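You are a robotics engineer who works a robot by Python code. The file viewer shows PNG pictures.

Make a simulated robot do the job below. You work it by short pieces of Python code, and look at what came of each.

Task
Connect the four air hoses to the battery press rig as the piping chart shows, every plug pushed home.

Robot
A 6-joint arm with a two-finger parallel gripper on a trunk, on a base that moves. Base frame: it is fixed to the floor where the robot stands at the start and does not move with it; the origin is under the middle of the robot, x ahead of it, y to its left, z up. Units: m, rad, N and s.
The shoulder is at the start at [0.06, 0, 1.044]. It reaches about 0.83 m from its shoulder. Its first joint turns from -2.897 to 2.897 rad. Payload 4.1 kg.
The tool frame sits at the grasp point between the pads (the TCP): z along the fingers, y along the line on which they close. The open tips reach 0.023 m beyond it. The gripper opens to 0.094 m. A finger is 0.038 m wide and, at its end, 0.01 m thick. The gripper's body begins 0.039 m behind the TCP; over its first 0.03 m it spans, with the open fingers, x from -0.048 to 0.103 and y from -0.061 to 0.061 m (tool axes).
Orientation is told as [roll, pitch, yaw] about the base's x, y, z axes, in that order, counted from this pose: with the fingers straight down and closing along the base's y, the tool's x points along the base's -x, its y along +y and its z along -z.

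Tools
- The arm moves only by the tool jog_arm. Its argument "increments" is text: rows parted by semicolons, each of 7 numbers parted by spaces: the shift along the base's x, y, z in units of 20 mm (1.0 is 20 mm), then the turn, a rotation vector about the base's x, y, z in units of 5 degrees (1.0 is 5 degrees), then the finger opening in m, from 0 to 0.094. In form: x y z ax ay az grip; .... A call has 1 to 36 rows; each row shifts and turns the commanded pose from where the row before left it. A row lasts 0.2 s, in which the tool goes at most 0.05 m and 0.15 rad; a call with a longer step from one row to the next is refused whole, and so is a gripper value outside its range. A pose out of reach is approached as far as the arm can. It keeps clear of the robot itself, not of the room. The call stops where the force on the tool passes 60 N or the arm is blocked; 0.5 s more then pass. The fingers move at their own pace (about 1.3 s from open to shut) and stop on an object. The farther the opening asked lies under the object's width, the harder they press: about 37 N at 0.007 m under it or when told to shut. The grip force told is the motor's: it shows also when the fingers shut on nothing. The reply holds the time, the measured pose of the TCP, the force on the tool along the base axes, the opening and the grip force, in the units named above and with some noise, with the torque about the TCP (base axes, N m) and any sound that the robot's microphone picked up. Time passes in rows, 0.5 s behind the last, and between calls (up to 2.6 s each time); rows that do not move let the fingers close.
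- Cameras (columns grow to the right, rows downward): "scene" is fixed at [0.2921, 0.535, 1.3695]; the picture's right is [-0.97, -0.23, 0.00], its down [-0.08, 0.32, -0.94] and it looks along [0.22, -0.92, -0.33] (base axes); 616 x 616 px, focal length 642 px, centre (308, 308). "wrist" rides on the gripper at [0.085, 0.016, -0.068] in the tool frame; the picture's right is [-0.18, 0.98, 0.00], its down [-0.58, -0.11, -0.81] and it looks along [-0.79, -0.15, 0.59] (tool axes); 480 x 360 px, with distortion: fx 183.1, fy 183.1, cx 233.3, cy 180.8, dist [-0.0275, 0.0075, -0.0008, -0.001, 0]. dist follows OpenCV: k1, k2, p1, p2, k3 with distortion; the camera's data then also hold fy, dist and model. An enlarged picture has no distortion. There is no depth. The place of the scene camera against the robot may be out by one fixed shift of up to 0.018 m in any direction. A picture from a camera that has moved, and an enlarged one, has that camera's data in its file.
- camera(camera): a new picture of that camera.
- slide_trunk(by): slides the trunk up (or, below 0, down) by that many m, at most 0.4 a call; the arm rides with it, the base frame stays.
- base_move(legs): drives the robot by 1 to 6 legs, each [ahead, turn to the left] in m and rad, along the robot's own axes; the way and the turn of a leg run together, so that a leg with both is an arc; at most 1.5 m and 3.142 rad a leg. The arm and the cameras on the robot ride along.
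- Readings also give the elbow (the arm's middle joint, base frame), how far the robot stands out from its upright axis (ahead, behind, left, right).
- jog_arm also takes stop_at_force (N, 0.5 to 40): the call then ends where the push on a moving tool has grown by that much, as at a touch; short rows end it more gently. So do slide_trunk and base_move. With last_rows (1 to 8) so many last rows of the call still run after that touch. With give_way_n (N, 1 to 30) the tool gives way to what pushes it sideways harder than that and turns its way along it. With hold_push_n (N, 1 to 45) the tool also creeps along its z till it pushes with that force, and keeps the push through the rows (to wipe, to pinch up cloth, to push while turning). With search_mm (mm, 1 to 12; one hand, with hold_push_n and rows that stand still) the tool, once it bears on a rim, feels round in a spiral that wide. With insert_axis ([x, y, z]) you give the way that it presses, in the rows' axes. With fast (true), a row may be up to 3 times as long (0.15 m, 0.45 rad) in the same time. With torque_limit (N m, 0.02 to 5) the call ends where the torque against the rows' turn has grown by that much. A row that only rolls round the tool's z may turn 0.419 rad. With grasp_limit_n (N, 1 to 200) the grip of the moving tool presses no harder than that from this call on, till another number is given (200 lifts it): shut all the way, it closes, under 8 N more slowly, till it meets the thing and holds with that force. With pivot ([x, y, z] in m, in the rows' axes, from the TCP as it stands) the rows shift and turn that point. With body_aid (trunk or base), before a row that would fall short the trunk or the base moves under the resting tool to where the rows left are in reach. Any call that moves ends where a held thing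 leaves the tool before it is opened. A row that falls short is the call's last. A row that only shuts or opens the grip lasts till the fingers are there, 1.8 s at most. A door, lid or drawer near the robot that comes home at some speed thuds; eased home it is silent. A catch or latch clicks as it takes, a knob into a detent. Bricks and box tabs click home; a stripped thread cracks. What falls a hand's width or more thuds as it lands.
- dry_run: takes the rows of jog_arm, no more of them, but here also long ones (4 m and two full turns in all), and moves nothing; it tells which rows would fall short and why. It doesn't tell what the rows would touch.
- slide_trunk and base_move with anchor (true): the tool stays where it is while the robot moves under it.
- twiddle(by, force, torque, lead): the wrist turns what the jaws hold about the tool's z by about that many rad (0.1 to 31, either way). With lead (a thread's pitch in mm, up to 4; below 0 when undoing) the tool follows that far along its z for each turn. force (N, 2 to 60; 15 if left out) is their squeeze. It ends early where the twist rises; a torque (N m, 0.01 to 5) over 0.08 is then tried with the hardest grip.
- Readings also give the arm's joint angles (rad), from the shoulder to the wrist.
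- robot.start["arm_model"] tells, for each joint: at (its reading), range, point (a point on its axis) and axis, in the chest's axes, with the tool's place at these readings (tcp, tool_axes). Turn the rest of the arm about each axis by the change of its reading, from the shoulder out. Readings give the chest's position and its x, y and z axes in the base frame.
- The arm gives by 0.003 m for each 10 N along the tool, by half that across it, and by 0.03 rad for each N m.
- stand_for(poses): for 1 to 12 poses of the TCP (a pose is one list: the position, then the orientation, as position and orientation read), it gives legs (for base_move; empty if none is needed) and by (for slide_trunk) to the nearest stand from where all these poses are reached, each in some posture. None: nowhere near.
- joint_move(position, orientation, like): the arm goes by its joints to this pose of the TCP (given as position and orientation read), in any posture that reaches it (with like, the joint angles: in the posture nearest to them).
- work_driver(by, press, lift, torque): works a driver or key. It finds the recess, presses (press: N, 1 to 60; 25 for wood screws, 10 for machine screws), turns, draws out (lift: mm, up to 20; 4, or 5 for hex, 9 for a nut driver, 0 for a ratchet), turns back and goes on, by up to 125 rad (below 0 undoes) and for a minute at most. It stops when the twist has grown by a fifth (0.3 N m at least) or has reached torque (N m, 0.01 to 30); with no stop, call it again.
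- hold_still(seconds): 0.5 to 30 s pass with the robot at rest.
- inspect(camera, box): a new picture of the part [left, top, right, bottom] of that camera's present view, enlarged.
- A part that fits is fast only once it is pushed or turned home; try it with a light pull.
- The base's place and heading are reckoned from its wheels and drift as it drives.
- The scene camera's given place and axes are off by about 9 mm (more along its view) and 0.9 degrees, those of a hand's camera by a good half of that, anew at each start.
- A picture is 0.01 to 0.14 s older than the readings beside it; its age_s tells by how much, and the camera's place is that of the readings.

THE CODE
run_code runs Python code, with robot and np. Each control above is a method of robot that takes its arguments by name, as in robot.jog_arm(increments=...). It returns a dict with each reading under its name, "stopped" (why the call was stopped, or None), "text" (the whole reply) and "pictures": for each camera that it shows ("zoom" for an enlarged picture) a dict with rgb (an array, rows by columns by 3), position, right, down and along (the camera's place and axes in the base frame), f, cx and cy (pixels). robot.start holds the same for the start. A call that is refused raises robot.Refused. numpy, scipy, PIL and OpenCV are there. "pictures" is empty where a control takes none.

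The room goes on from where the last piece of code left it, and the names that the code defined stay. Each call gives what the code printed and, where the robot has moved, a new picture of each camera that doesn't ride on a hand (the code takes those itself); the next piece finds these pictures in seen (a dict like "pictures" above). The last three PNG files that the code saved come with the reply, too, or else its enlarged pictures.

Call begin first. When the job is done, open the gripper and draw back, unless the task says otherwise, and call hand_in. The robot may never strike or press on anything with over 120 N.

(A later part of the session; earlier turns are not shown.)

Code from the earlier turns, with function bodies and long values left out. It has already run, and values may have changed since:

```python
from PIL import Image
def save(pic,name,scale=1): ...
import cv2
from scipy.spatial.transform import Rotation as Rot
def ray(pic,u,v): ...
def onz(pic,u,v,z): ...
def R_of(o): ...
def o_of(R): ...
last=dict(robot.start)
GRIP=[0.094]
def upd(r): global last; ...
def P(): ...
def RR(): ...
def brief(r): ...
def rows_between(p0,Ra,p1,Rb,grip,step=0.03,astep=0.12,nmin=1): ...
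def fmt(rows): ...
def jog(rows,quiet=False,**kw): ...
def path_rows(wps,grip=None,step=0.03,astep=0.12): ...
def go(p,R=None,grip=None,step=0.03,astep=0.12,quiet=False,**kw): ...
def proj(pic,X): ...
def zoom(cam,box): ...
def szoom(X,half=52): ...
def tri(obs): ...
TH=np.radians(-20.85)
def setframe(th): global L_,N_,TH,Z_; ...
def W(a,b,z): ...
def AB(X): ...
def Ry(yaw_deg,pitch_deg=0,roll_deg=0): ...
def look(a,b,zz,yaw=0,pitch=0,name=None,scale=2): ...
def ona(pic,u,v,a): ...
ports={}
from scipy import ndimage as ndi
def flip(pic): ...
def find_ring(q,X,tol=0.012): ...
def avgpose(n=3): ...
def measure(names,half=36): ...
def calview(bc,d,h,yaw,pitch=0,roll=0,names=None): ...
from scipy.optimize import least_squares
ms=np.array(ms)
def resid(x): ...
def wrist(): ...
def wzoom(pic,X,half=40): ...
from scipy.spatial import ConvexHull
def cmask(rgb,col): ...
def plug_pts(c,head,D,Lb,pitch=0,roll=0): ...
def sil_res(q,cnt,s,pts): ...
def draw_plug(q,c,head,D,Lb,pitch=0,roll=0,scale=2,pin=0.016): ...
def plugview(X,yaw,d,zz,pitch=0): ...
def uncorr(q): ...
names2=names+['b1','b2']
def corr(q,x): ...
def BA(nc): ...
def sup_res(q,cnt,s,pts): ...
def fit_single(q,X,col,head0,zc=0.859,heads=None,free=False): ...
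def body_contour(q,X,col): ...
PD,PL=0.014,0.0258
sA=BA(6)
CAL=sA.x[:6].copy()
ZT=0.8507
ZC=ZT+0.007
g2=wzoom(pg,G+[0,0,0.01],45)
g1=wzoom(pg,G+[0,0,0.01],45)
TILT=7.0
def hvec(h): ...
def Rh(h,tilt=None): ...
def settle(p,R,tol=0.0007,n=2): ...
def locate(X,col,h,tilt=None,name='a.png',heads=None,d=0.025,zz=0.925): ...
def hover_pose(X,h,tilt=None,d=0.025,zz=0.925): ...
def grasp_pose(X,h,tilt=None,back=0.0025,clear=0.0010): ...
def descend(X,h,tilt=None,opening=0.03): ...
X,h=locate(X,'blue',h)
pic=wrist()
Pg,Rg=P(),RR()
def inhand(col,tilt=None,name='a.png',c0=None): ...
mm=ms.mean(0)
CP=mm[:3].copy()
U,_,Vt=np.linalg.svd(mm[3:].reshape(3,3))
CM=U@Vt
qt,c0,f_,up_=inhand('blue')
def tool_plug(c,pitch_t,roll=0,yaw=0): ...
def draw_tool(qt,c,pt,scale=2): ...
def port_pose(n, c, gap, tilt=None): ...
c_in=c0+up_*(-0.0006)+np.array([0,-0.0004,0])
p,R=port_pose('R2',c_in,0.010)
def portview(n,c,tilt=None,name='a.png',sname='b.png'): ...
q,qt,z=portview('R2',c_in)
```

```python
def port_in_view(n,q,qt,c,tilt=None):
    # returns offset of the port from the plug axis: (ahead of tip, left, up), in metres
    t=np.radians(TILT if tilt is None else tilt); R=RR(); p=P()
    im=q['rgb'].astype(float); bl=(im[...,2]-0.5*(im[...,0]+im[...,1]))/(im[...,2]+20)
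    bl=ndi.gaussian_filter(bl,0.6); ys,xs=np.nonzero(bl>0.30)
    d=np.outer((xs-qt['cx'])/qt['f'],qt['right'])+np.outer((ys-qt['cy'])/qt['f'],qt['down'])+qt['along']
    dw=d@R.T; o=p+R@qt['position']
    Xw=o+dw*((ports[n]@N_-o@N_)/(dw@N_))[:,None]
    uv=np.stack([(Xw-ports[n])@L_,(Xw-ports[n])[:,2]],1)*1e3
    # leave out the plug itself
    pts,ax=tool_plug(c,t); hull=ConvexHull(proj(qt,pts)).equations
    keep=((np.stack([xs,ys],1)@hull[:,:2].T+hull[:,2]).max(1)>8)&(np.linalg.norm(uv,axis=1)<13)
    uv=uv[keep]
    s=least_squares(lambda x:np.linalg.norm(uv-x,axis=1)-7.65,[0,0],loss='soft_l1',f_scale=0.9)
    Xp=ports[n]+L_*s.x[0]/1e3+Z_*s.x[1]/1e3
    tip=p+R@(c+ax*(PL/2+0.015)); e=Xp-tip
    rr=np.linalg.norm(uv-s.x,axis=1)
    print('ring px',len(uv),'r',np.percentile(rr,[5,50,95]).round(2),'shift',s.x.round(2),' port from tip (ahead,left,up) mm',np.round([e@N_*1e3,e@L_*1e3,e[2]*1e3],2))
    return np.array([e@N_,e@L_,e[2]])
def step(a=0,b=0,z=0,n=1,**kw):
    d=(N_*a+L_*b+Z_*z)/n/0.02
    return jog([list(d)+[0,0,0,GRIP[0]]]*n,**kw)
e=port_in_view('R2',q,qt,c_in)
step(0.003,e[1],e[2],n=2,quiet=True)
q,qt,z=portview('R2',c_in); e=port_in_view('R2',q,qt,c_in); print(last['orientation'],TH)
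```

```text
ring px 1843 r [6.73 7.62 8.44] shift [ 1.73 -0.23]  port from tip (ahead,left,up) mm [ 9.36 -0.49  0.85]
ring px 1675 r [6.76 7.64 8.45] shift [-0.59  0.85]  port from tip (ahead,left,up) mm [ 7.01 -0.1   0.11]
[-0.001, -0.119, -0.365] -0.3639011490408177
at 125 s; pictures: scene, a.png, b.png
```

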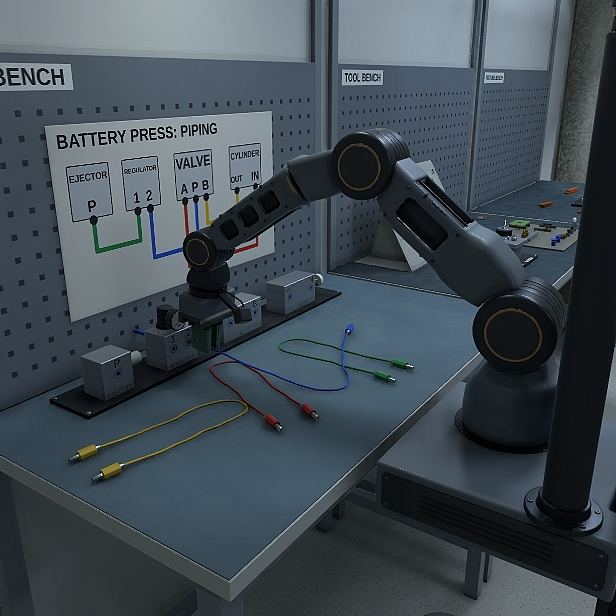

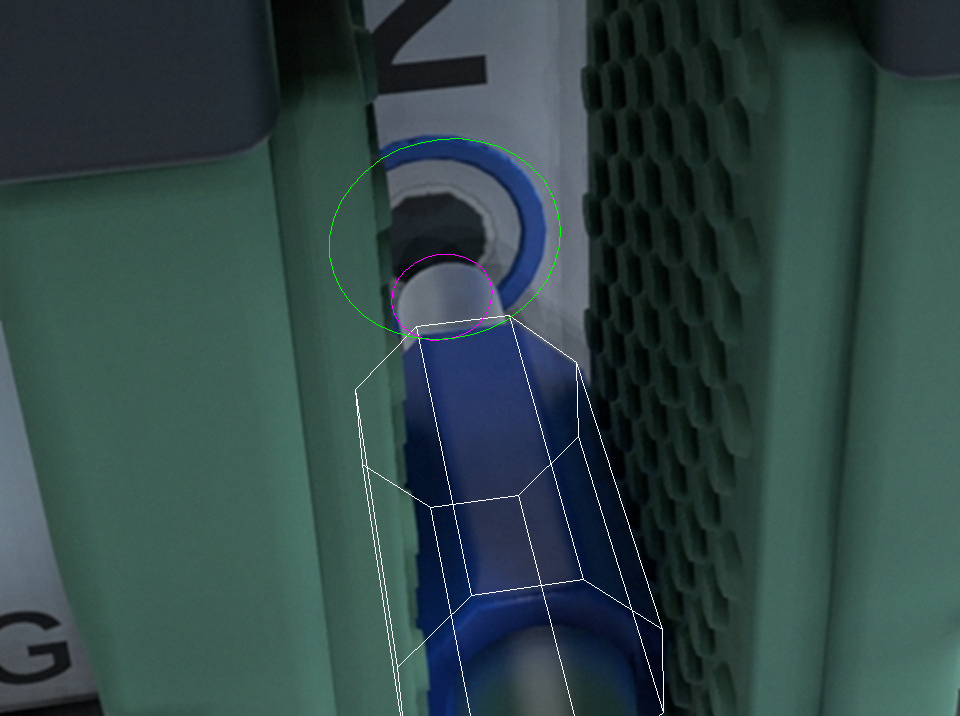

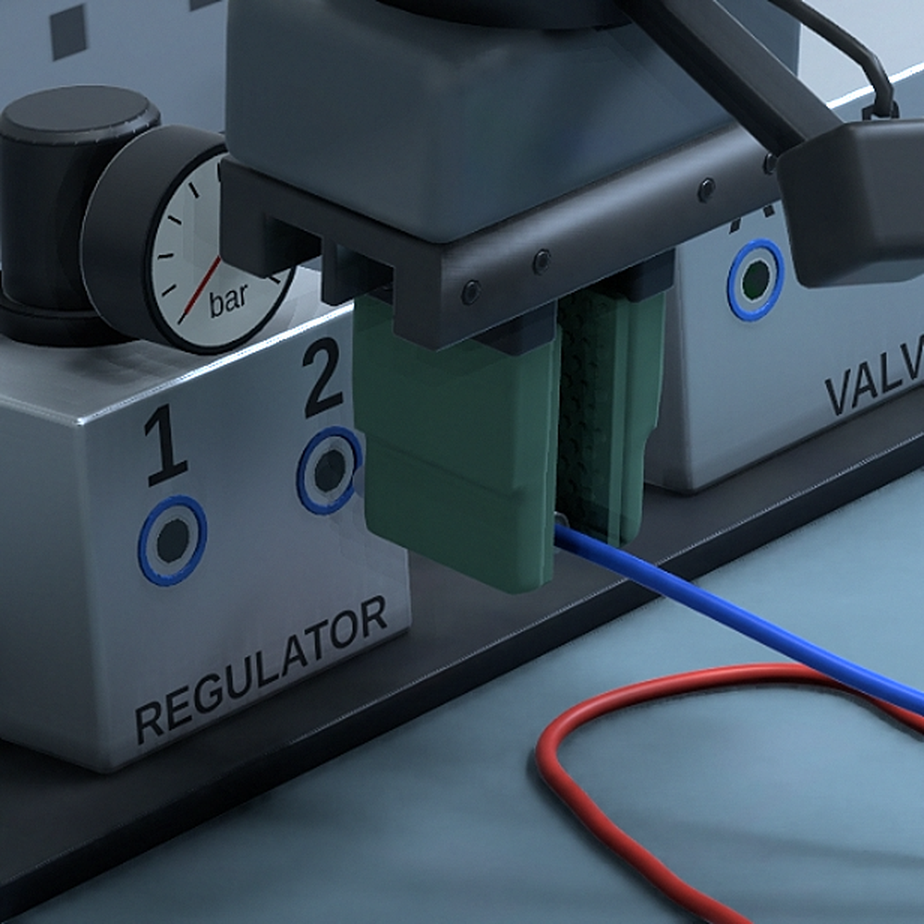

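```python
def depth(n,c,tilt=None):
    t=np.radians(TILT if tilt is None else tilt); ax=np.array([-np.cos(t),0,np.sin(t)])
    e=P()+RR()@(c+ax*(PL/2+0.015))-ports[n]; F=np.array(last.get('mean force',last['wrist_force']))
    print('   tip in port (depth,left,up) mm',np.round([e@N_*1e3,e@L_*1e3,e[2]*1e3],1),' F(a,b,z)',np.round([F@N_,F@L_,F[2]],1))
    return e@N_
step(0.002,0.0002,0.0005,quiet=True)
r=step(0.012,n=8,stop_at_force=5); depth('R2',c_in)
q,qt,z=portview('R2',c_in)
```

```text
t 127.7 pos [0.736, -0.5108, 0.9182] ori [0.003, -0.116, -0.364] F [-3.8, 0.6, -2.6] T [0.02, 0.11, -0.07] gap 0.0128 gf 37.2 stop None
    joints allow a turn about the tool's z of: [2.793, -3.142]
   tip in port (depth,left,up) mm [ 5.3  0.5 -0.1]  F(a,b,z) [-3.8 -0.8 -2.6]
at 128 s; pictures: scene, a.png, b.png
```

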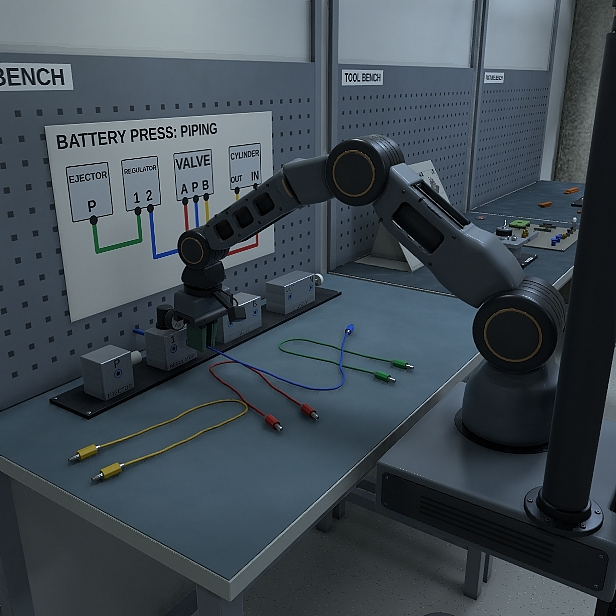

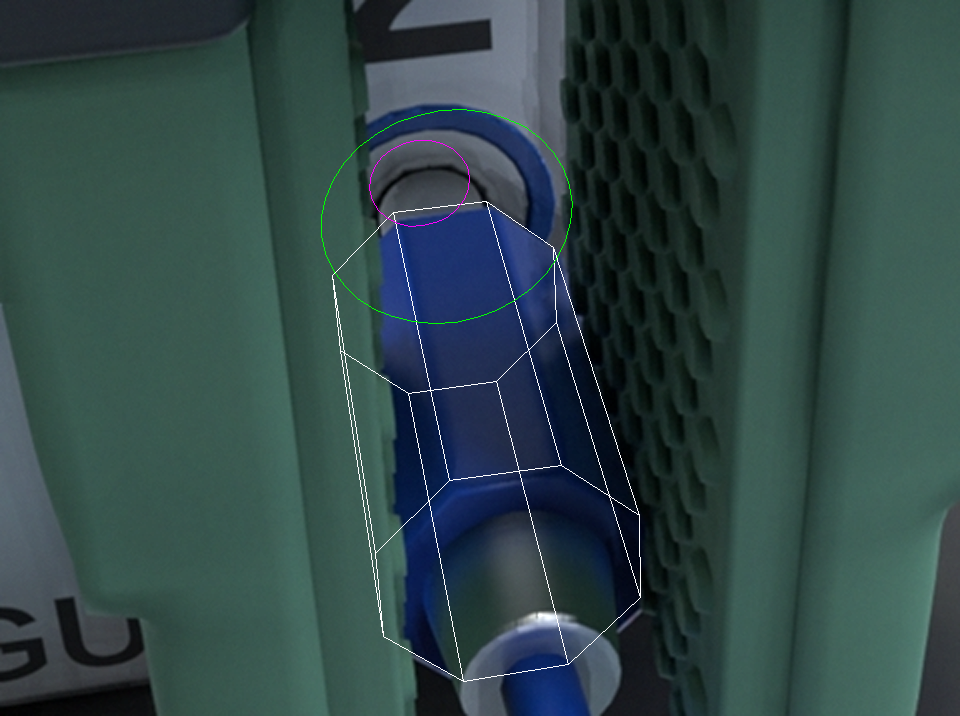

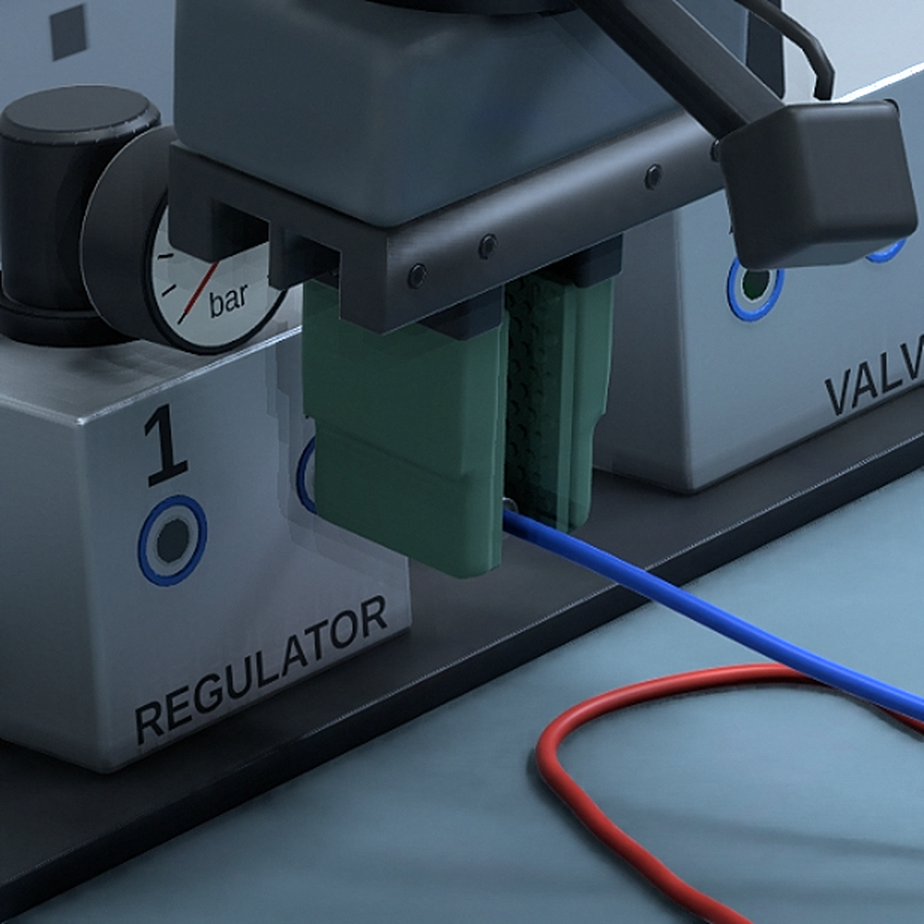

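```python
def force():
    r=jog([[0,0,0,0,0,0,GRIP[0]]]*3,quiet=True); F=np.array(r['mean force']); 
    if 'sound' in r['text'] or 'click' in r['text']: brief(r)
    return np.array([F@N_,F@L_,F[2]])
def snd(r):
    ex=[l for l in r['text'].split('\n') if any(k in l.lower() for k in('sound','click','heard','thud','stopped','snap'))]
    if ex: print('   >>',ex)
F=force(); print(F)
for i in range(10):
    r=step(0.0015,np.clip(F[1]*0.00012,-0.0005,0.0005),np.clip(F[2]*0.00015,-0.0005,0.0005),quiet=True); snd(r)
    F=force(); d=depth('R2',c_in)
    if F[0]<-20 or d>0.016: break
q,qt,z=portview('R2',c_in)
```

```text
[-3.3482 -0.9863 -2.34  ]
   tip in port (depth,left,up) mm [ 6.6  1.4 -0.1]  F(a,b,z) [-5.3 -1.2 -2.3]
   tip in port (depth,left,up) mm [ 9.9  0.6 -0.7]  F(a,b,z) [-3.5 -0.7 -0.5]
   tip in port (depth,left,up) mm [10.   0.8 -0.8]  F(a,b,z) [-4.  -0.  -1.8]
   tip in port (depth,left,up) mm [11.2  1.6 -0.4]  F(a,b,z) [-7.5 -0.4  0.7]
   tip in port (depth,left,up) mm [11.6  1.5 -0.5]  F(a,b,z) [-9.4 -0.7  0.9]
   tip in port (depth,left,up) mm [12.4  0.  -0.1]  F(a,b,z) [-12.7  -0.2   0.5]
   tip in port (depth,left,up) mm [12.7  0.1 -0.1]  F(a,b,z) [-13.8  -0.1   0.7]
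   tip in port (depth,left,up) mm [15.5  1.  -0.9]  F(a,b,z) [-13.2   0.2  -0.1]
   >> ['heard: snap']
   tip in port (depth,left,up) mm [15.1 -0.3 -1. ]  F(a,b,z) [-16.1   0.1   0.3]
   tip in port (depth,left,up) mm [15.9  0.1 -1.4]  F(a,b,z) [-17.9  -0.3   0.4]
at 140 s; pictures: scene, a.png, b.png
```

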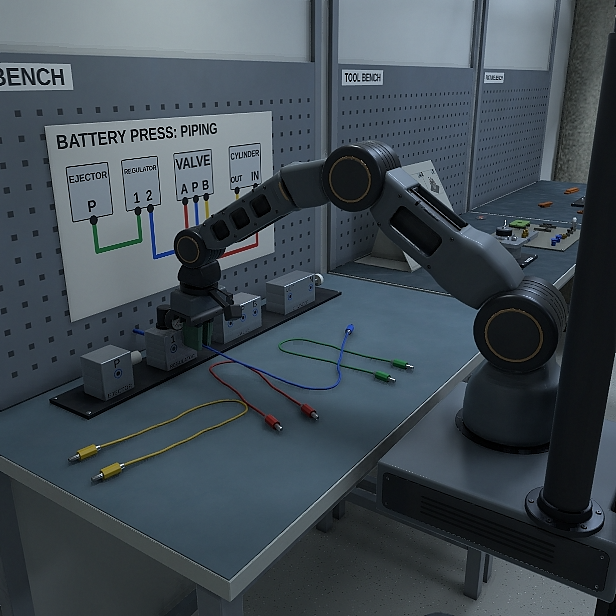

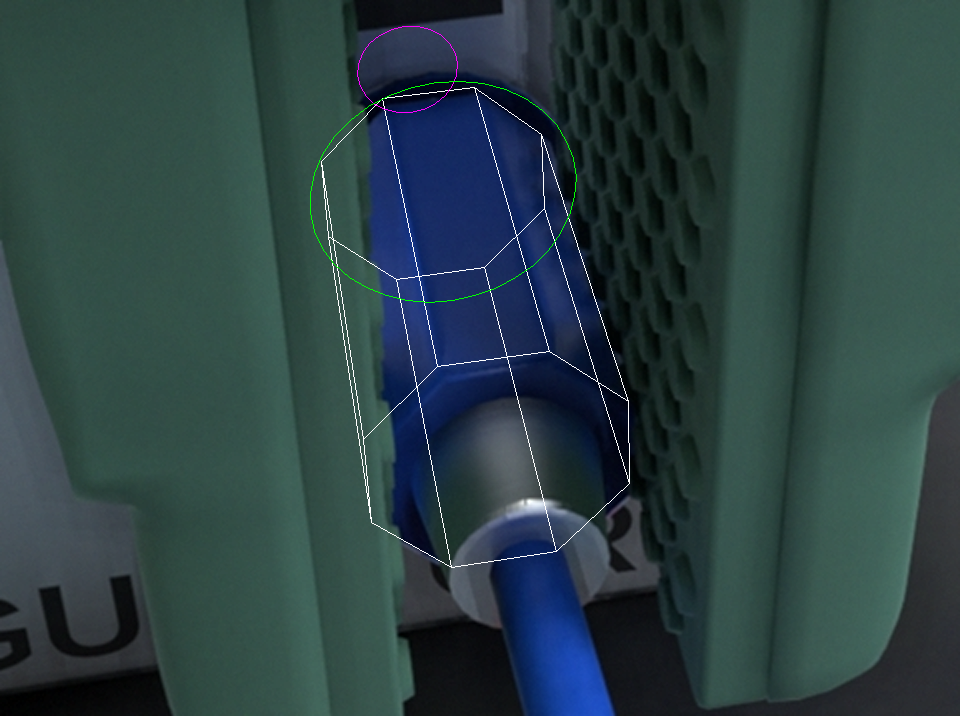

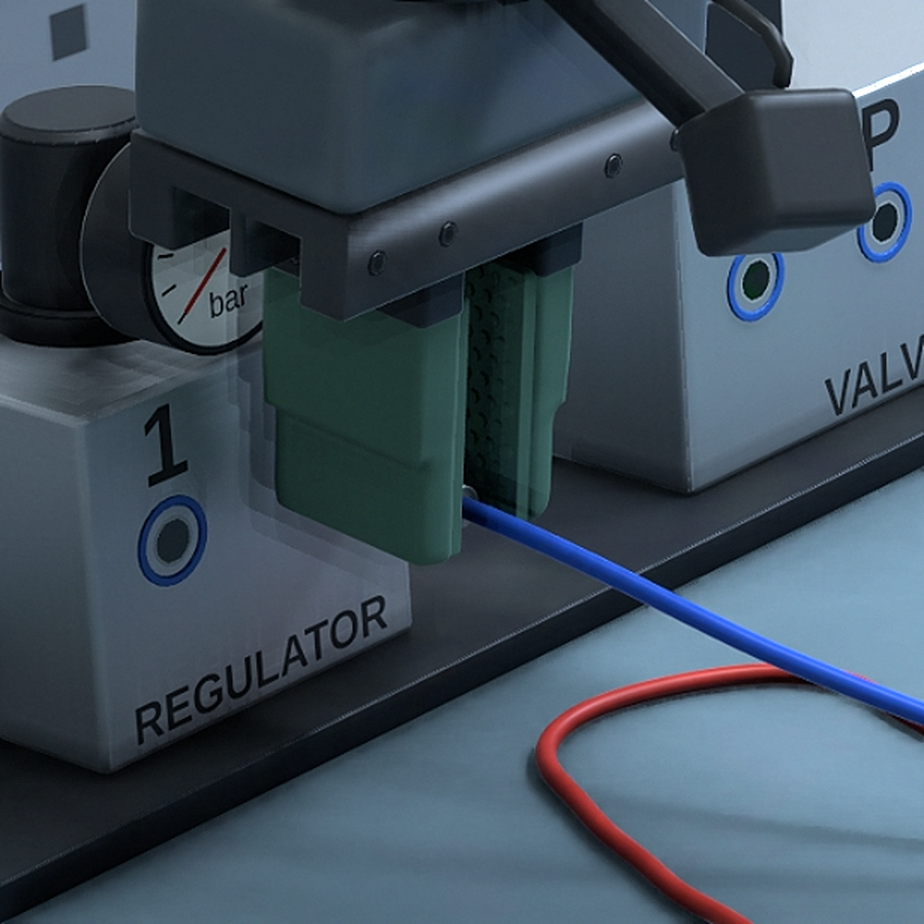

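```python
r=step(0.0015,quiet=True); snd(r); F=force(); depth('R2',c_in)
for i in range(12):
    r=step(-0.002,quiet=True); snd(r); F=force(); depth('R2',c_in)
    if F[0]>3.5: break
q,qt,z=portview('R2',c_in)
```

```text
tip in port (depth,left,up) mm [17.6  1.  -0. ]  F(a,b,z) [-21.1  -1.5   0.7]
   tip in port (depth,left,up) mm [17.6  1.  -0. ]  F(a,b,z) [-15.5  -0.9  -1.6]
   tip in port (depth,left,up) mm [17.6  0.8 -0. ]  F(a,b,z) [-11.5  -0.9   0.2]
   tip in port (depth,left,up) mm [17.6  0.8 -0. ]  F(a,b,z) [-3.2 -1.5 -0.5]
   tip in port (depth,left,up) mm [17.6  0.8  0. ]  F(a,b,z) [ 2.9  0.2 -0.2]
   tip in port (depth,left,up) mm [17.6  0.9  0. ]  F(a,b,z) [ 9.5  0.2 -0.8]
at 147 s; pictures: scene, a.png, b.png
```

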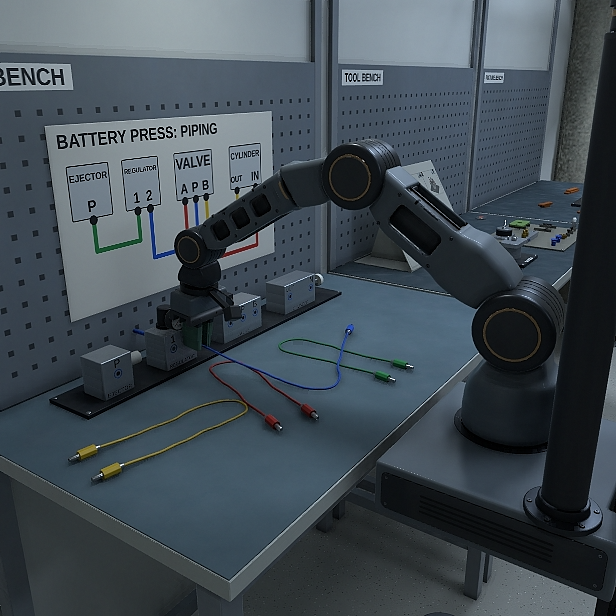

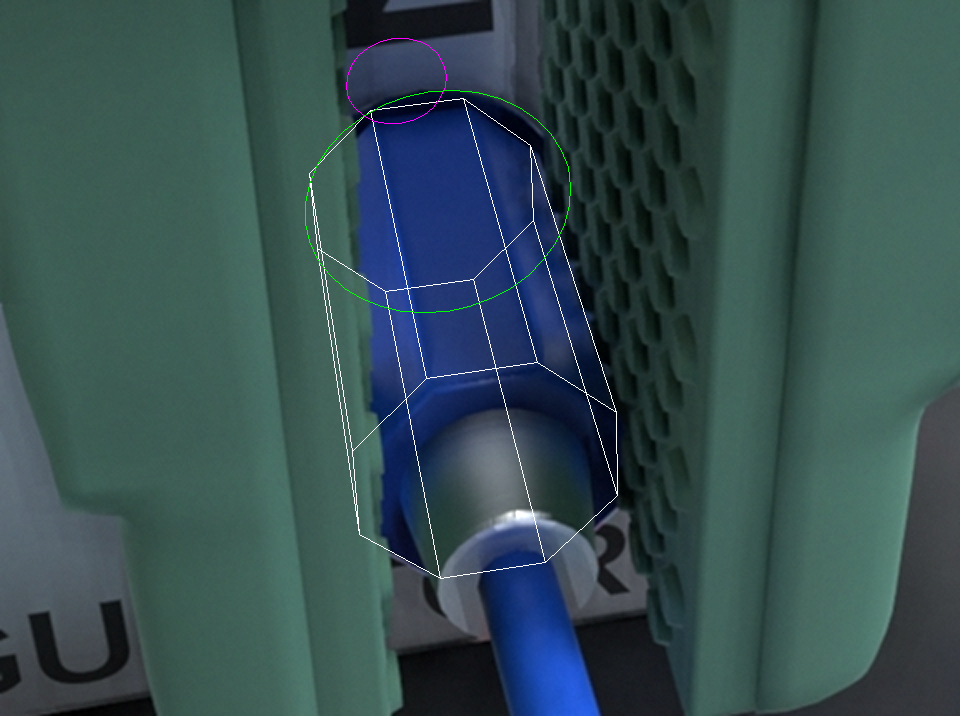

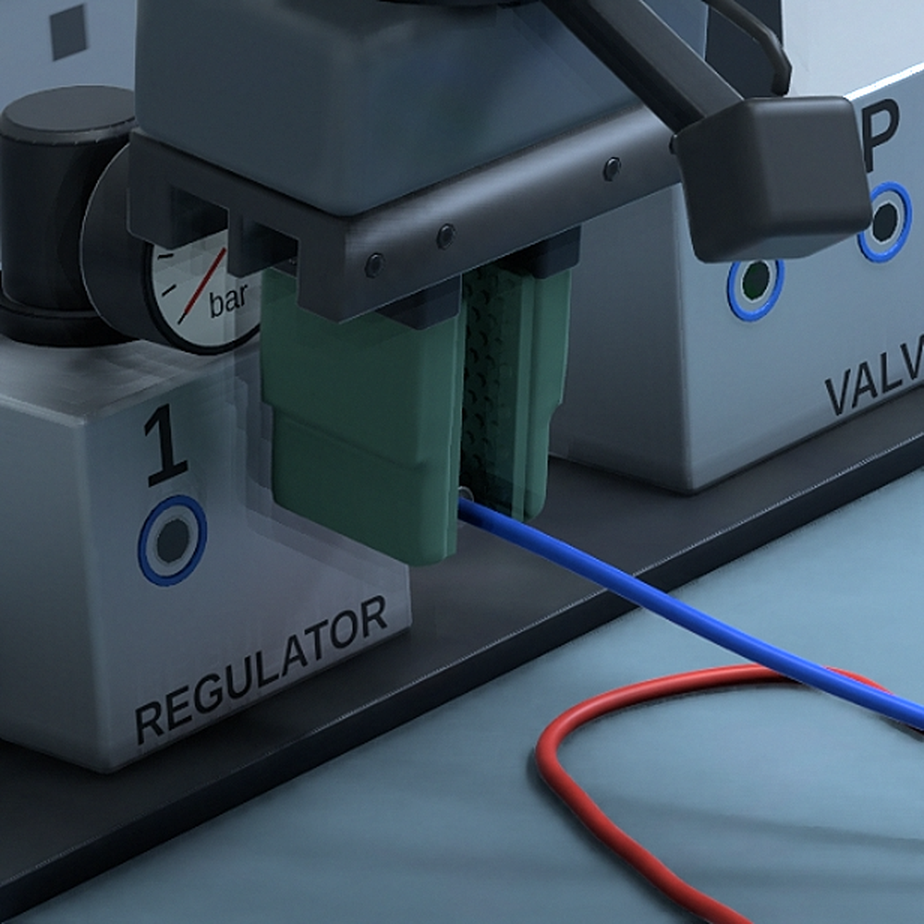

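```python
r=step(0.006,n=3,quiet=True); F=force(); depth('R2',c_in)
for i in range(4):
    r=step(0.0015,quiet=True); snd(r); F=force(); depth('R2',c_in)
    if F[0]<-24: break
def unload():
    for i in range(4):
        F=force()
        if abs(F[0])<2 and abs(F[1])<1.5 and abs(F[2])<1.5: break
        step(F[0]/3400,F[1]/7000,F[2]/5000,n=2,quiet=True)
    print('unloaded',F.round(1))
def release(op=0.024):
    unload()
    jog([[0,0,0,0,0,0,op]],quiet=True); r=jog([[0,0,0,0,0,0,op]]*2,quiet=True)
    r=step(-0.006,0,0.02,n=3,stop_at_force=6,quiet=True)
    if r['stopped']: return
    r=step(-0.02,0,0.04,n=3)
release()
def seatview(n,name='a.png',sname='b.png'):
    x=AB(ports[n]); 
    z=szoom(ports[n]-N_*0.015,40)
    Image.fromarray(np.clip(z['rgb'].astype(float)*1.4,0,255).astype('uint8')).resize((924,924),Image.LANCZOS).save(sname)
    return z
go(W(0.868,-0.27,0.99),Ry(75),grip=0.06,quiet=True)
pic=wrist(); q=wzoom(pic,ports['R2']-N_*0.012,34); save(q,'a.png',2); qseat=q
z=seatview('R2')
```

```text
tip in port (depth,left,up) mm [17.6  1.  -0. ]  F(a,b,z) [-7.1 -1.5 -1.8]
   tip in port (depth,left,up) mm [17.6  0.9 -0. ]  F(a,b,z) [-11.   -1.2  -1.3]
   tip in port (depth,left,up) mm [17.5  0.8  0. ]  F(a,b,z) [-14.8  -0.6   0.6]
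   tip in port (depth,left,up) mm [17.6  0.8 -0. ]  F(a,b,z) [-21.   -1.1   1.2]
   tip in port (depth,left,up) mm [17.6  0.9 -0.1]  F(a,b,z) [-25.2  -0.8   1.7]
unloaded [-0.2  1.2 -0.9]
t 159.0 pos [0.7223, -0.5062, 0.9791] ori [0.001, -0.12, -0.364] F [-0.5, 0.6, -0.2] T [-0.01, -0.01, 0.0] gap 0.0238 gf 0.0 stop None
    joints allow a turn about the tool's z of: [2.793, -3.142]
at 162 s; pictures: scene, a.png, b.png
```

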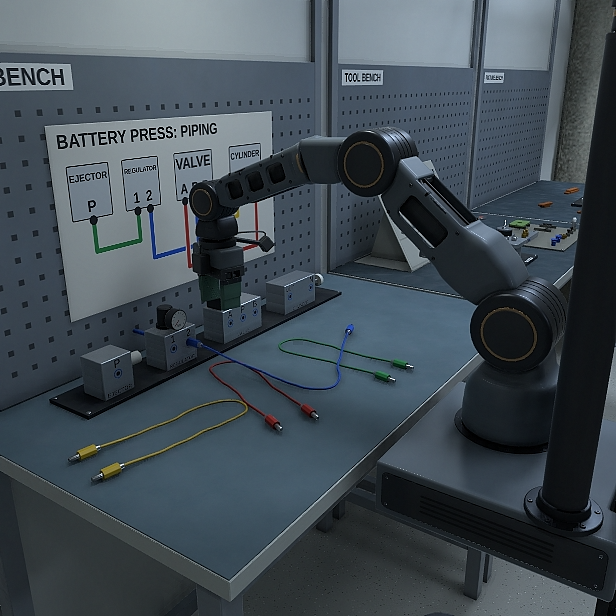

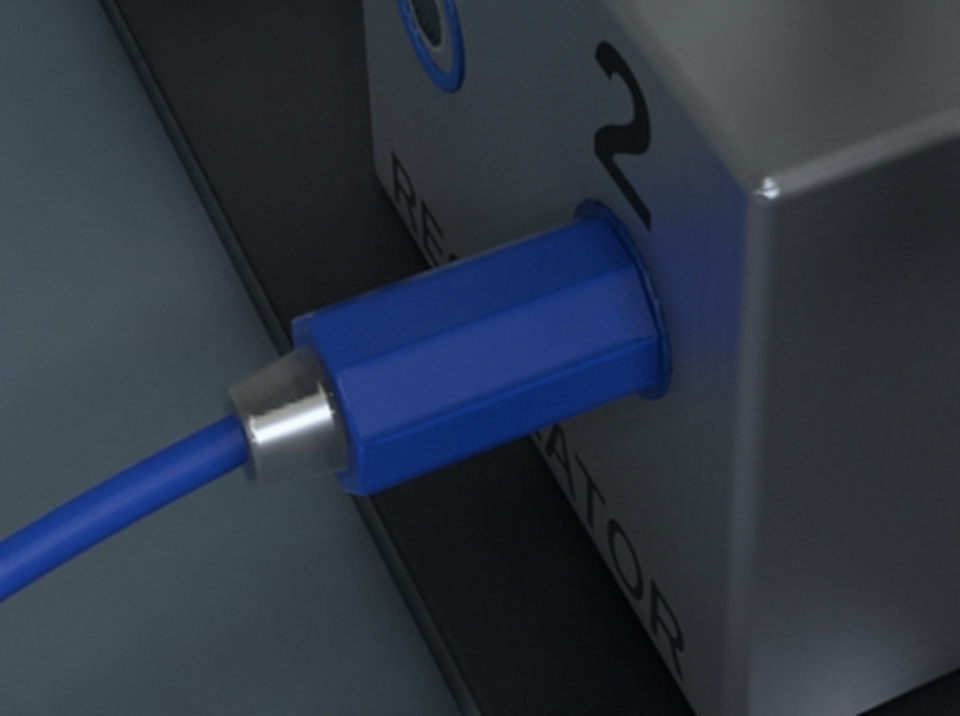

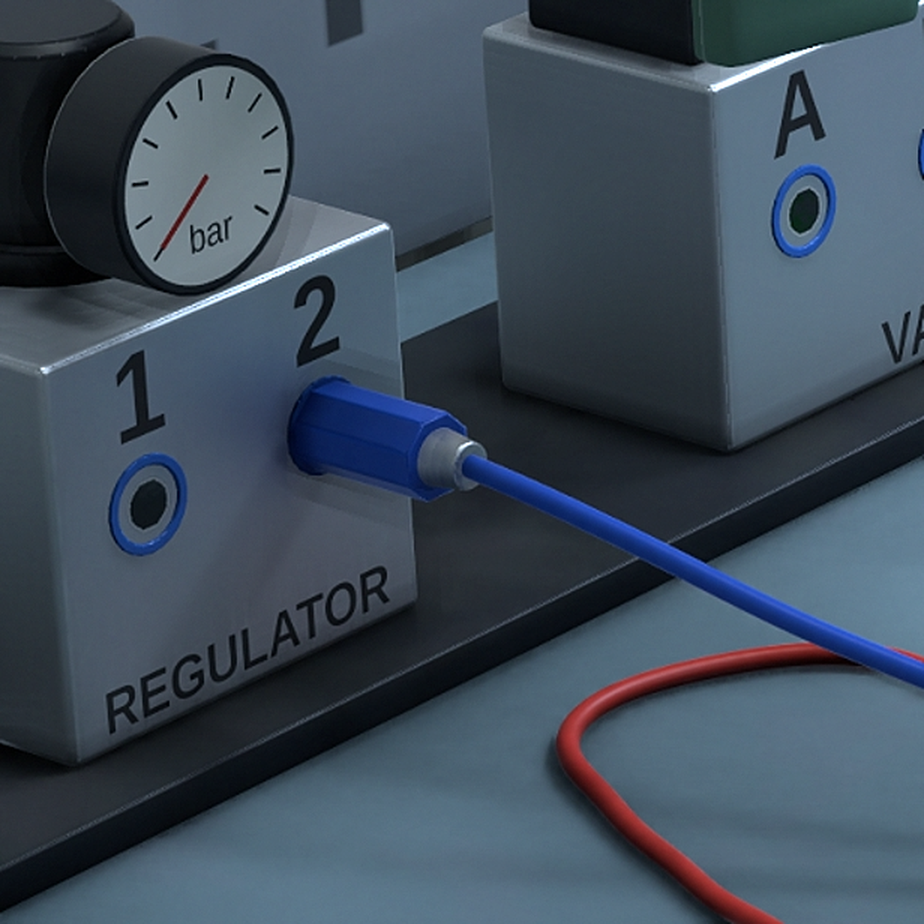

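```python
BACK=0.0032
def grasp_pose(X,h,tilt=None,back=None,clear=0.0008):
    back=BACK if back is None else back
    t=np.radians(TILT if tilt is None else tilt)
    front=0.019*np.cos(t)+0.023*np.sin(t); low=0.023*np.cos(t)+0.019*np.sin(t)
    p=np.array(X)+hvec(h)*(PL/2-back-front); p[2]=ZT+low+clear
    return p,Rh(h,tilt)
def toolcam(q):
    qt=dict(q); Cn=Rot.from_rotvec(CAL[3:6]).as_matrix()@CM
    qt['position']=CP+CAL[:3]; qt['right'],qt['down'],qt['along']=Cn[:,0],Cn[:,1],Cn[:,2]
    return qt
def nominal_c(tilt=None):
    t=np.radians(TILT if tilt is None else tilt)
    f=np.array([-np.cos(t),0,np.sin(t)]); up=np.array([-np.sin(t),0,-np.cos(t)])
    front=0.019*np.cos(t)+0.023*np.sin(t); low=0.023*np.cos(t)+0.019*np.sin(t)
    return f*(front+BACK-PL/2)+up*(0.007-low-0.0008)+np.array([0,-0.0007,0]),f,up
def measure_inhand(col,tilt=None,name='c.png'):
    c,f,up=nominal_c(tilt); t=np.radians(TILT if tilt is None else tilt)
    pic=wrist(); qt=toolcam(wzoom(pic,P()+RR()@c,45))
    ss=np.linspace(-0.006,0.006,121)
    pts=c+up*PD/2+np.outer(PL/2+ss,f); uv=proj(qt,pts)
    im=ndi.gaussian_filter(qt['rgb'].astype(float),(0.7,2,0))
    prof=np.stack([ndi.map_coordinates(im[...,k],[uv[:,1],uv[:,0]],order=1) for k in range(3)],1)
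    sat=(prof.max(1)-prof.min(1))/(prof.max(1)+5)
    g=-np.gradient(ndi.gaussian_filter1d(sat,2)); i=int(np.argmax(g)); ds=ss[i]
    # share the seen shift between 'along' and 'up'
    o=qt['position']; d=pts[i]-o; slope=-(d@up)/(d@f)
    c2=c+f*ds*0.4+up*ds*0.6*slope
    print('in-hand: edge shift mm',round(ds*1e3,2),'c',(c2*1e3).round(1))
    Image.fromarray(draw_tool(qt,c2,t)).save(name)
    return c2
def grab(X,h,col,tilt=None,opening=0.03):
    r=descend(X,h,tilt,opening)
    if r['stopped']: print('STOPPED on the way down'); return False
    p,R=grasp_pose(X,h,tilt); e=p-P()
    if np.linalg.norm(e)>0.001:
        r=go(P()+0.7*e,R,step=0.001,stop_at_force=4,quiet=True); e=p-P()
        print('  err now',np.round([e@hvec(h)*1e3,e@hvec(h+np.pi/2)*1e3,e[2]*1e3],1))
    jog([[0,0,0,0,0,0,0.0]],quiet=True); r=jog([[0,0,0,0,0,0,0.0]]*2)
    return 0.011<r['finger_gap']<0.0145
X=sA.x[6+3*names2.index('b2'):][:3]; h=TH+np.radians(-70.4)
jog(path_rows([(W(0.80,-0.33,1.01),Ry(20)),(W(0.75,-0.45,0.99),Ry(-40)),hover_pose(X,h)],grip=0.05),quiet=True)
X,h=locate(X,'blue',h,heads=[-0.4,0,0.4])
save(wrist(),'b.png',2)
```

```text
plug [ 0.7341 -0.5303  0.8577] heading -70.8 err 0.27
at 167 s; pictures: scene, a.png, b.png
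```

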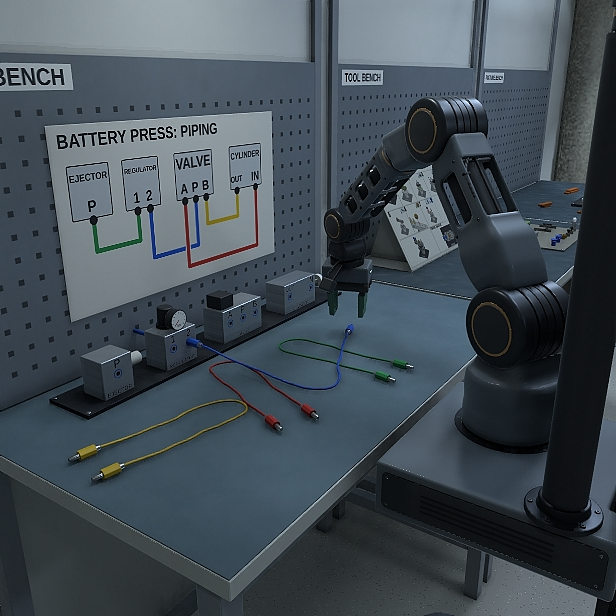

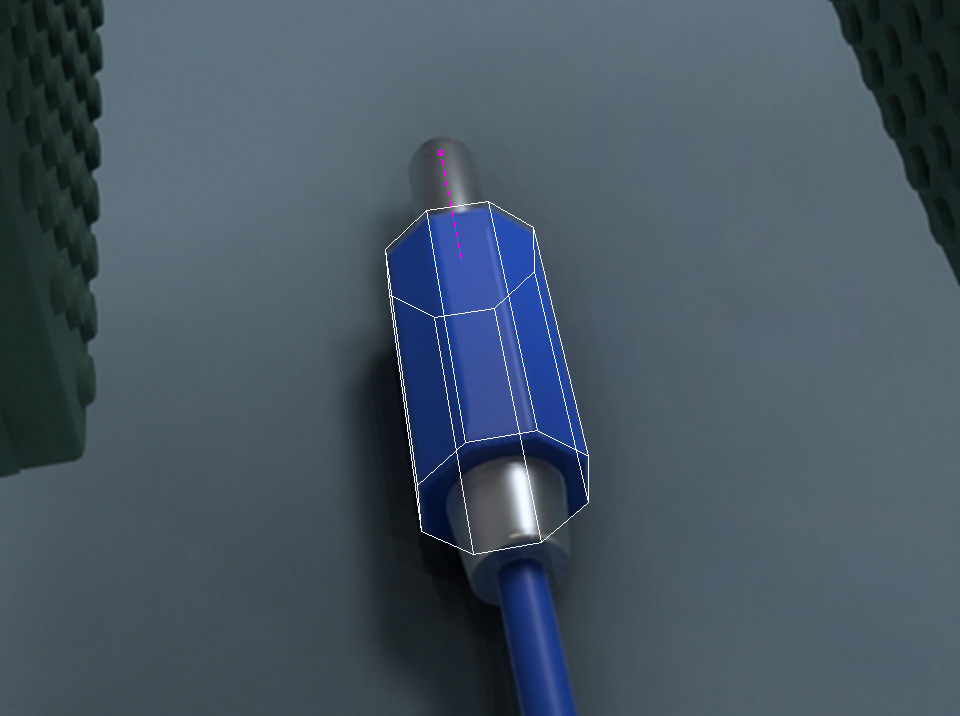

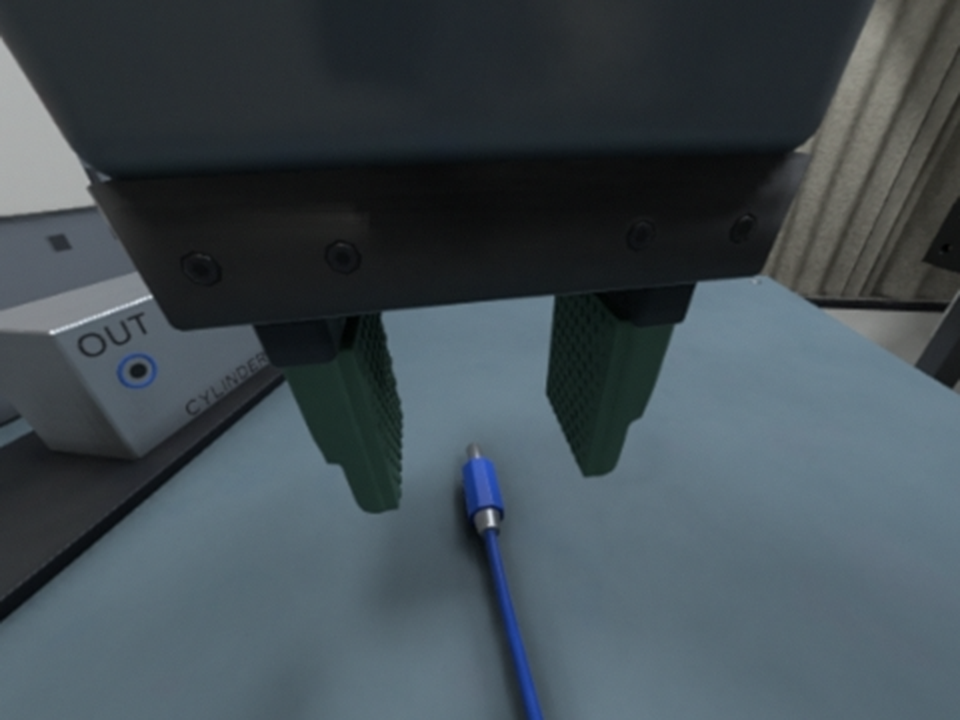

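```python
def approach(n,c,tilt=None):
    p,R=port_pose(n,c,0.011,tilt)
    r=go(p,R,step=0.005,stop_at_force=5,quiet=True)
    if r['stopped']: return None
    for i in range(3):
        q,qt,z=portview(n,c,tilt); e=port_in_view(n,q,qt,c,tilt)
        if i>0 and np.hypot(e[1],e[2])<0.0006 or i==2: break
        step(0.0025,0.85*e[1],0.85*e[2],n=2,quiet=True)
    print('ori',last['orientation'])
    return e
ok=grab(X,h,'blue')
if ok:
    go(P()+[0,0,0.055],step=0.015,quiet=True)
    c_in=measure_inhand('blue')
    p,R=port_pose('P',c_in,0.03)
    jog(path_rows([(W(0.78,-0.44,0.935),Rh(TH+np.radians(-30))),(p,R)],step=0.02,astep=0.08))
    e=approach('P',c_in)
```

```text
grasp err (along,left,up) mm [ 0.3  0.2 -0.7]
t 170.0 pos [0.4975, -0.7446, 0.8773] ori [0.006, -0.124, -1.605] F [-0.6, 0.4, -0.1] T [0.0, 0.05, 0.02] gap 0.0298 gf 0.0 stop None
    joints allow a turn about the tool's z of: [2.094, -3.84]
t 171.4 pos [0.4975, -0.7446, 0.8773] ori [0.006, -0.124, -1.605] F [0.1, 0.6, 0.0] T [-0.05, -0.03, 0.01] gap 0.0126 gf 37.3 stop None
    mean force: [-0.16, 0.18, 0.11] | joints allow a turn about the tool's z of: [2.094, -3.84]
in-hand: edge shift mm -0.4 c [-9.4 -0.7 20.4]
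t 176.2 pos [0.645, -0.6491, 0.9173] ori [-0.001, -0.117, -0.358] F [0.2, 0.0, -0.3] T [-0.01, 0.02, 0.0] gap 0.0126 gf 36.5 stop None
    joints allow a turn about the tool's z of: [3.142, -2.793]
ring px 2360 r [6.72 7.73 8.98] shift [ 0.49 -0.59]  port from tip (ahead,left,up) mm [13.09 -1.05  0.58]
ring px 2028 r [6.47 7.5  8.39] shift [ 0.48 -0.08]  port from tip (ahead,left,up) mm [ 9.69 -0.    0.39]
ori [-0.001, -0.117, -0.363]
at 178 s; pictures: scene, c.png, a.png, b.png
```

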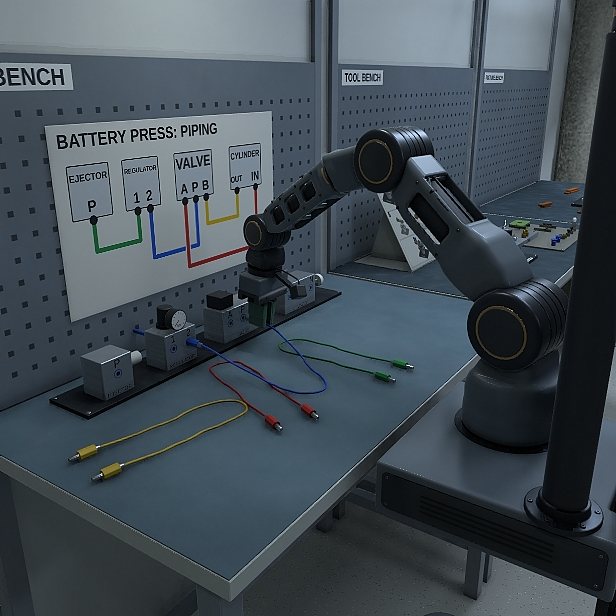

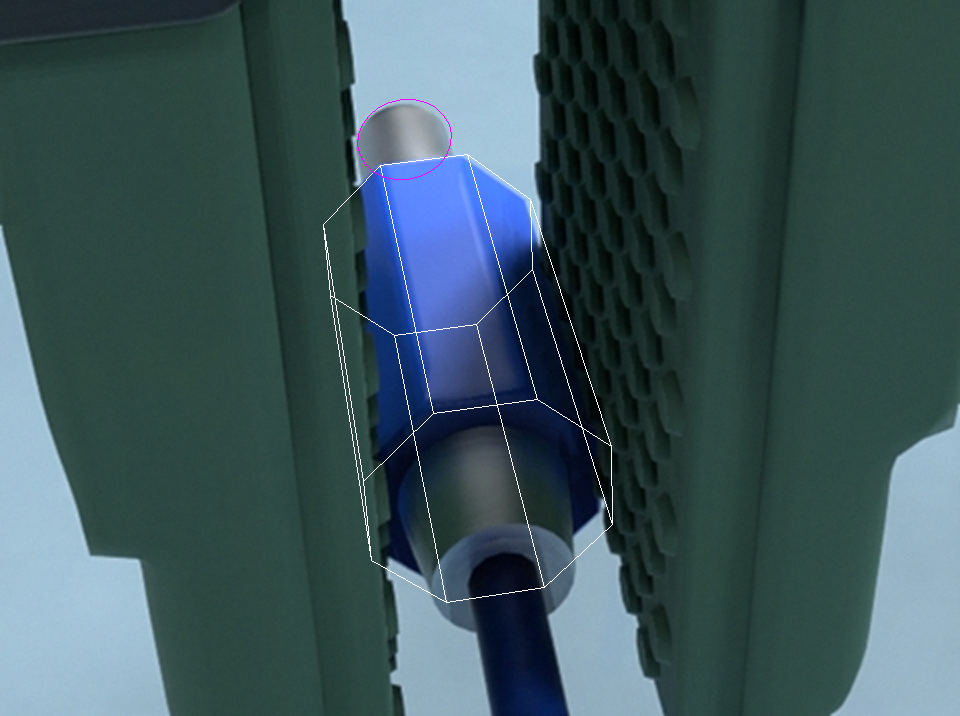

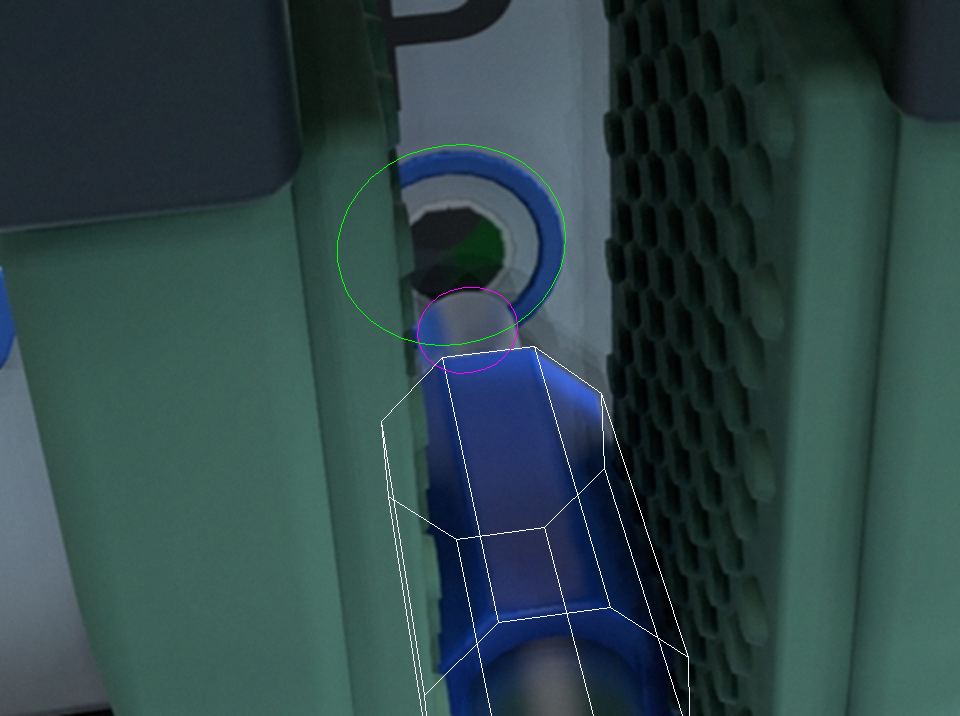

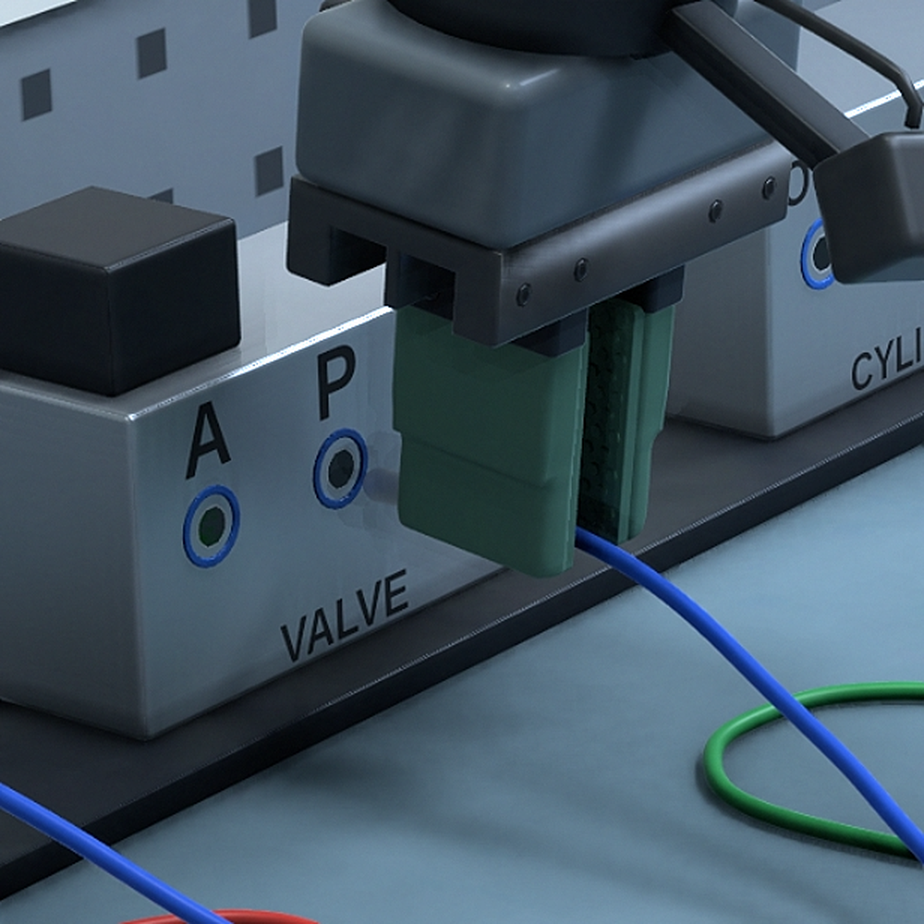

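```python
def insert(n,c,e,tilt=None):
    step(0.002,0.7*e[1],0.7*e[2],quiet=True)
    d=depth(n,c,tilt)
    r=step(0.006-d,n=max(2,int((0.006-d)/0.0015)),stop_at_force=6,quiet=True); snd(r)
    F=force(); d=depth(n,c,tilt)
    if d<0.003:
        print('NOT IN THE HOLE'); return False
    snapped=False
    for i in range(16):
        r=step(0.0015,np.clip(F[1]*0.00012,-0.0005,0.0005),np.clip(F[2]*0.00015,-0.0005,0.0005),quiet=True); snd(r)
        snapped|='snap' in r['text']
        F=force(); snapped|='snap' in last['text']; d=depth(n,c,tilt)
        if F[0]<-23.5 or (F[0]<-14 and d<0.008): break
    if not snapped:
        print('NO SNAP'); return False
    d0=d
    step(F[0]/3400,n=4,quiet=True); F=force()
    for i in range(5):
        if F[0]>3.5: break
        r=step(-0.001,quiet=True); snd(r); F=force()
    print('pull test'); d=depth(n,c,tilt)
    return d>d0-0.0025 and F[0]>3
ok=insert('P',c_in,e); print(ok)
q,qt,z=portview('P',c_in)
```

```text
tip in port (depth,left,up) mm [-8.2 -0.2  0.3]  F(a,b,z) [ 0.5 -0.8 -1. ]
t 181.3 pos [0.6775, -0.6593, 0.9185] ori [-0.001, -0.12, -0.363] F [1.5, -0.3, 1.8] T [-0.05, -0.1, 0.03] gap 0.0126 gf 37.7 stop stopped in row 9: the force on the tool changed by as much as was asked; the commanded pose now lies on the row's line, as far along as the tool got
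    joints allow a turn about the tool's z of: [3.142, -2.793] | stopped in row 9: the force on the tool changed by as much as was asked; the commanded pose now lies on the row's line, as far along as the tool got
   >> ["stopped in row 9: the force on the tool changed by as much as was asked; the commanded pose now lies on the row's line, as far along as the tool got"]
   tip in port (depth,left,up) mm [5.  0.6 0.8]  F(a,b,z) [ 0.4 -0.   2.3]
   tip in port (depth,left,up) mm [5.  0.6 0.7]  F(a,b,z) [-3.5  0.2  1.5]
   tip in port (depth,left,up) mm [6.6 0.1 0.6]  F(a,b,z) [-3.9  1.   0.8]
   tip in port (depth,left,up) mm [ 6.6 -0.2  1.2]  F(a,b,z) [-4.9  1.1  1.7]
   tip in port (depth,left,up) mm [ 9.2 -0.5  1.1]  F(a,b,z) [-7.5  0.4  2.1]
   tip in port (depth,left,up) mm [ 9.4 -0.5  1.1]  F(a,b,z) [-8.7  0.2  2.4]
   tip in port (depth,left,up) mm [8.9 0.4 1.1]  F(a,b,z) [-11.2   0.6   0.8]
   tip in port (depth,left,up) mm [ 9.4 -0.6 -0.3]  F(a,b,z) [-12.9   0.    0.6]
   tip in port (depth,left,up) mm [10.1  0.3  0.7]  F(a,b,z) [-16.    0.1   0.9]
   >> ['heard: snap']
   tip in port (depth,left,up) mm [13.3  1.6  0.3]  F(a,b,z) [-11.8  -0.3   0.1]
   tip in port (depth,left,up) mm [13.1  0.1  0. ]  F(a,b,z) [-13.2  -0.2   0.2]
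   tip in port (depth,left,up) mm [13.2  0.2 -0. ]  F(a,b,z) [-18.8   0.3   1.6]
   tip in port (depth,left,up) mm [13.2  0.2 -0. ]  F(a,b,z) [-22.    0.6   1.8]
   tip in port (depth,left,up) mm [13.2  0.3  0. ]  F(a,b,z) [-25.5   1.3   0.2]
pull test
   tip in port (depth,left,up) mm [13.2  0.2  0.1]  F(a,b,z) [ 6.  -1.5 -6.3]
True
at 204 s; pictures: scene, a.png, b.png
```

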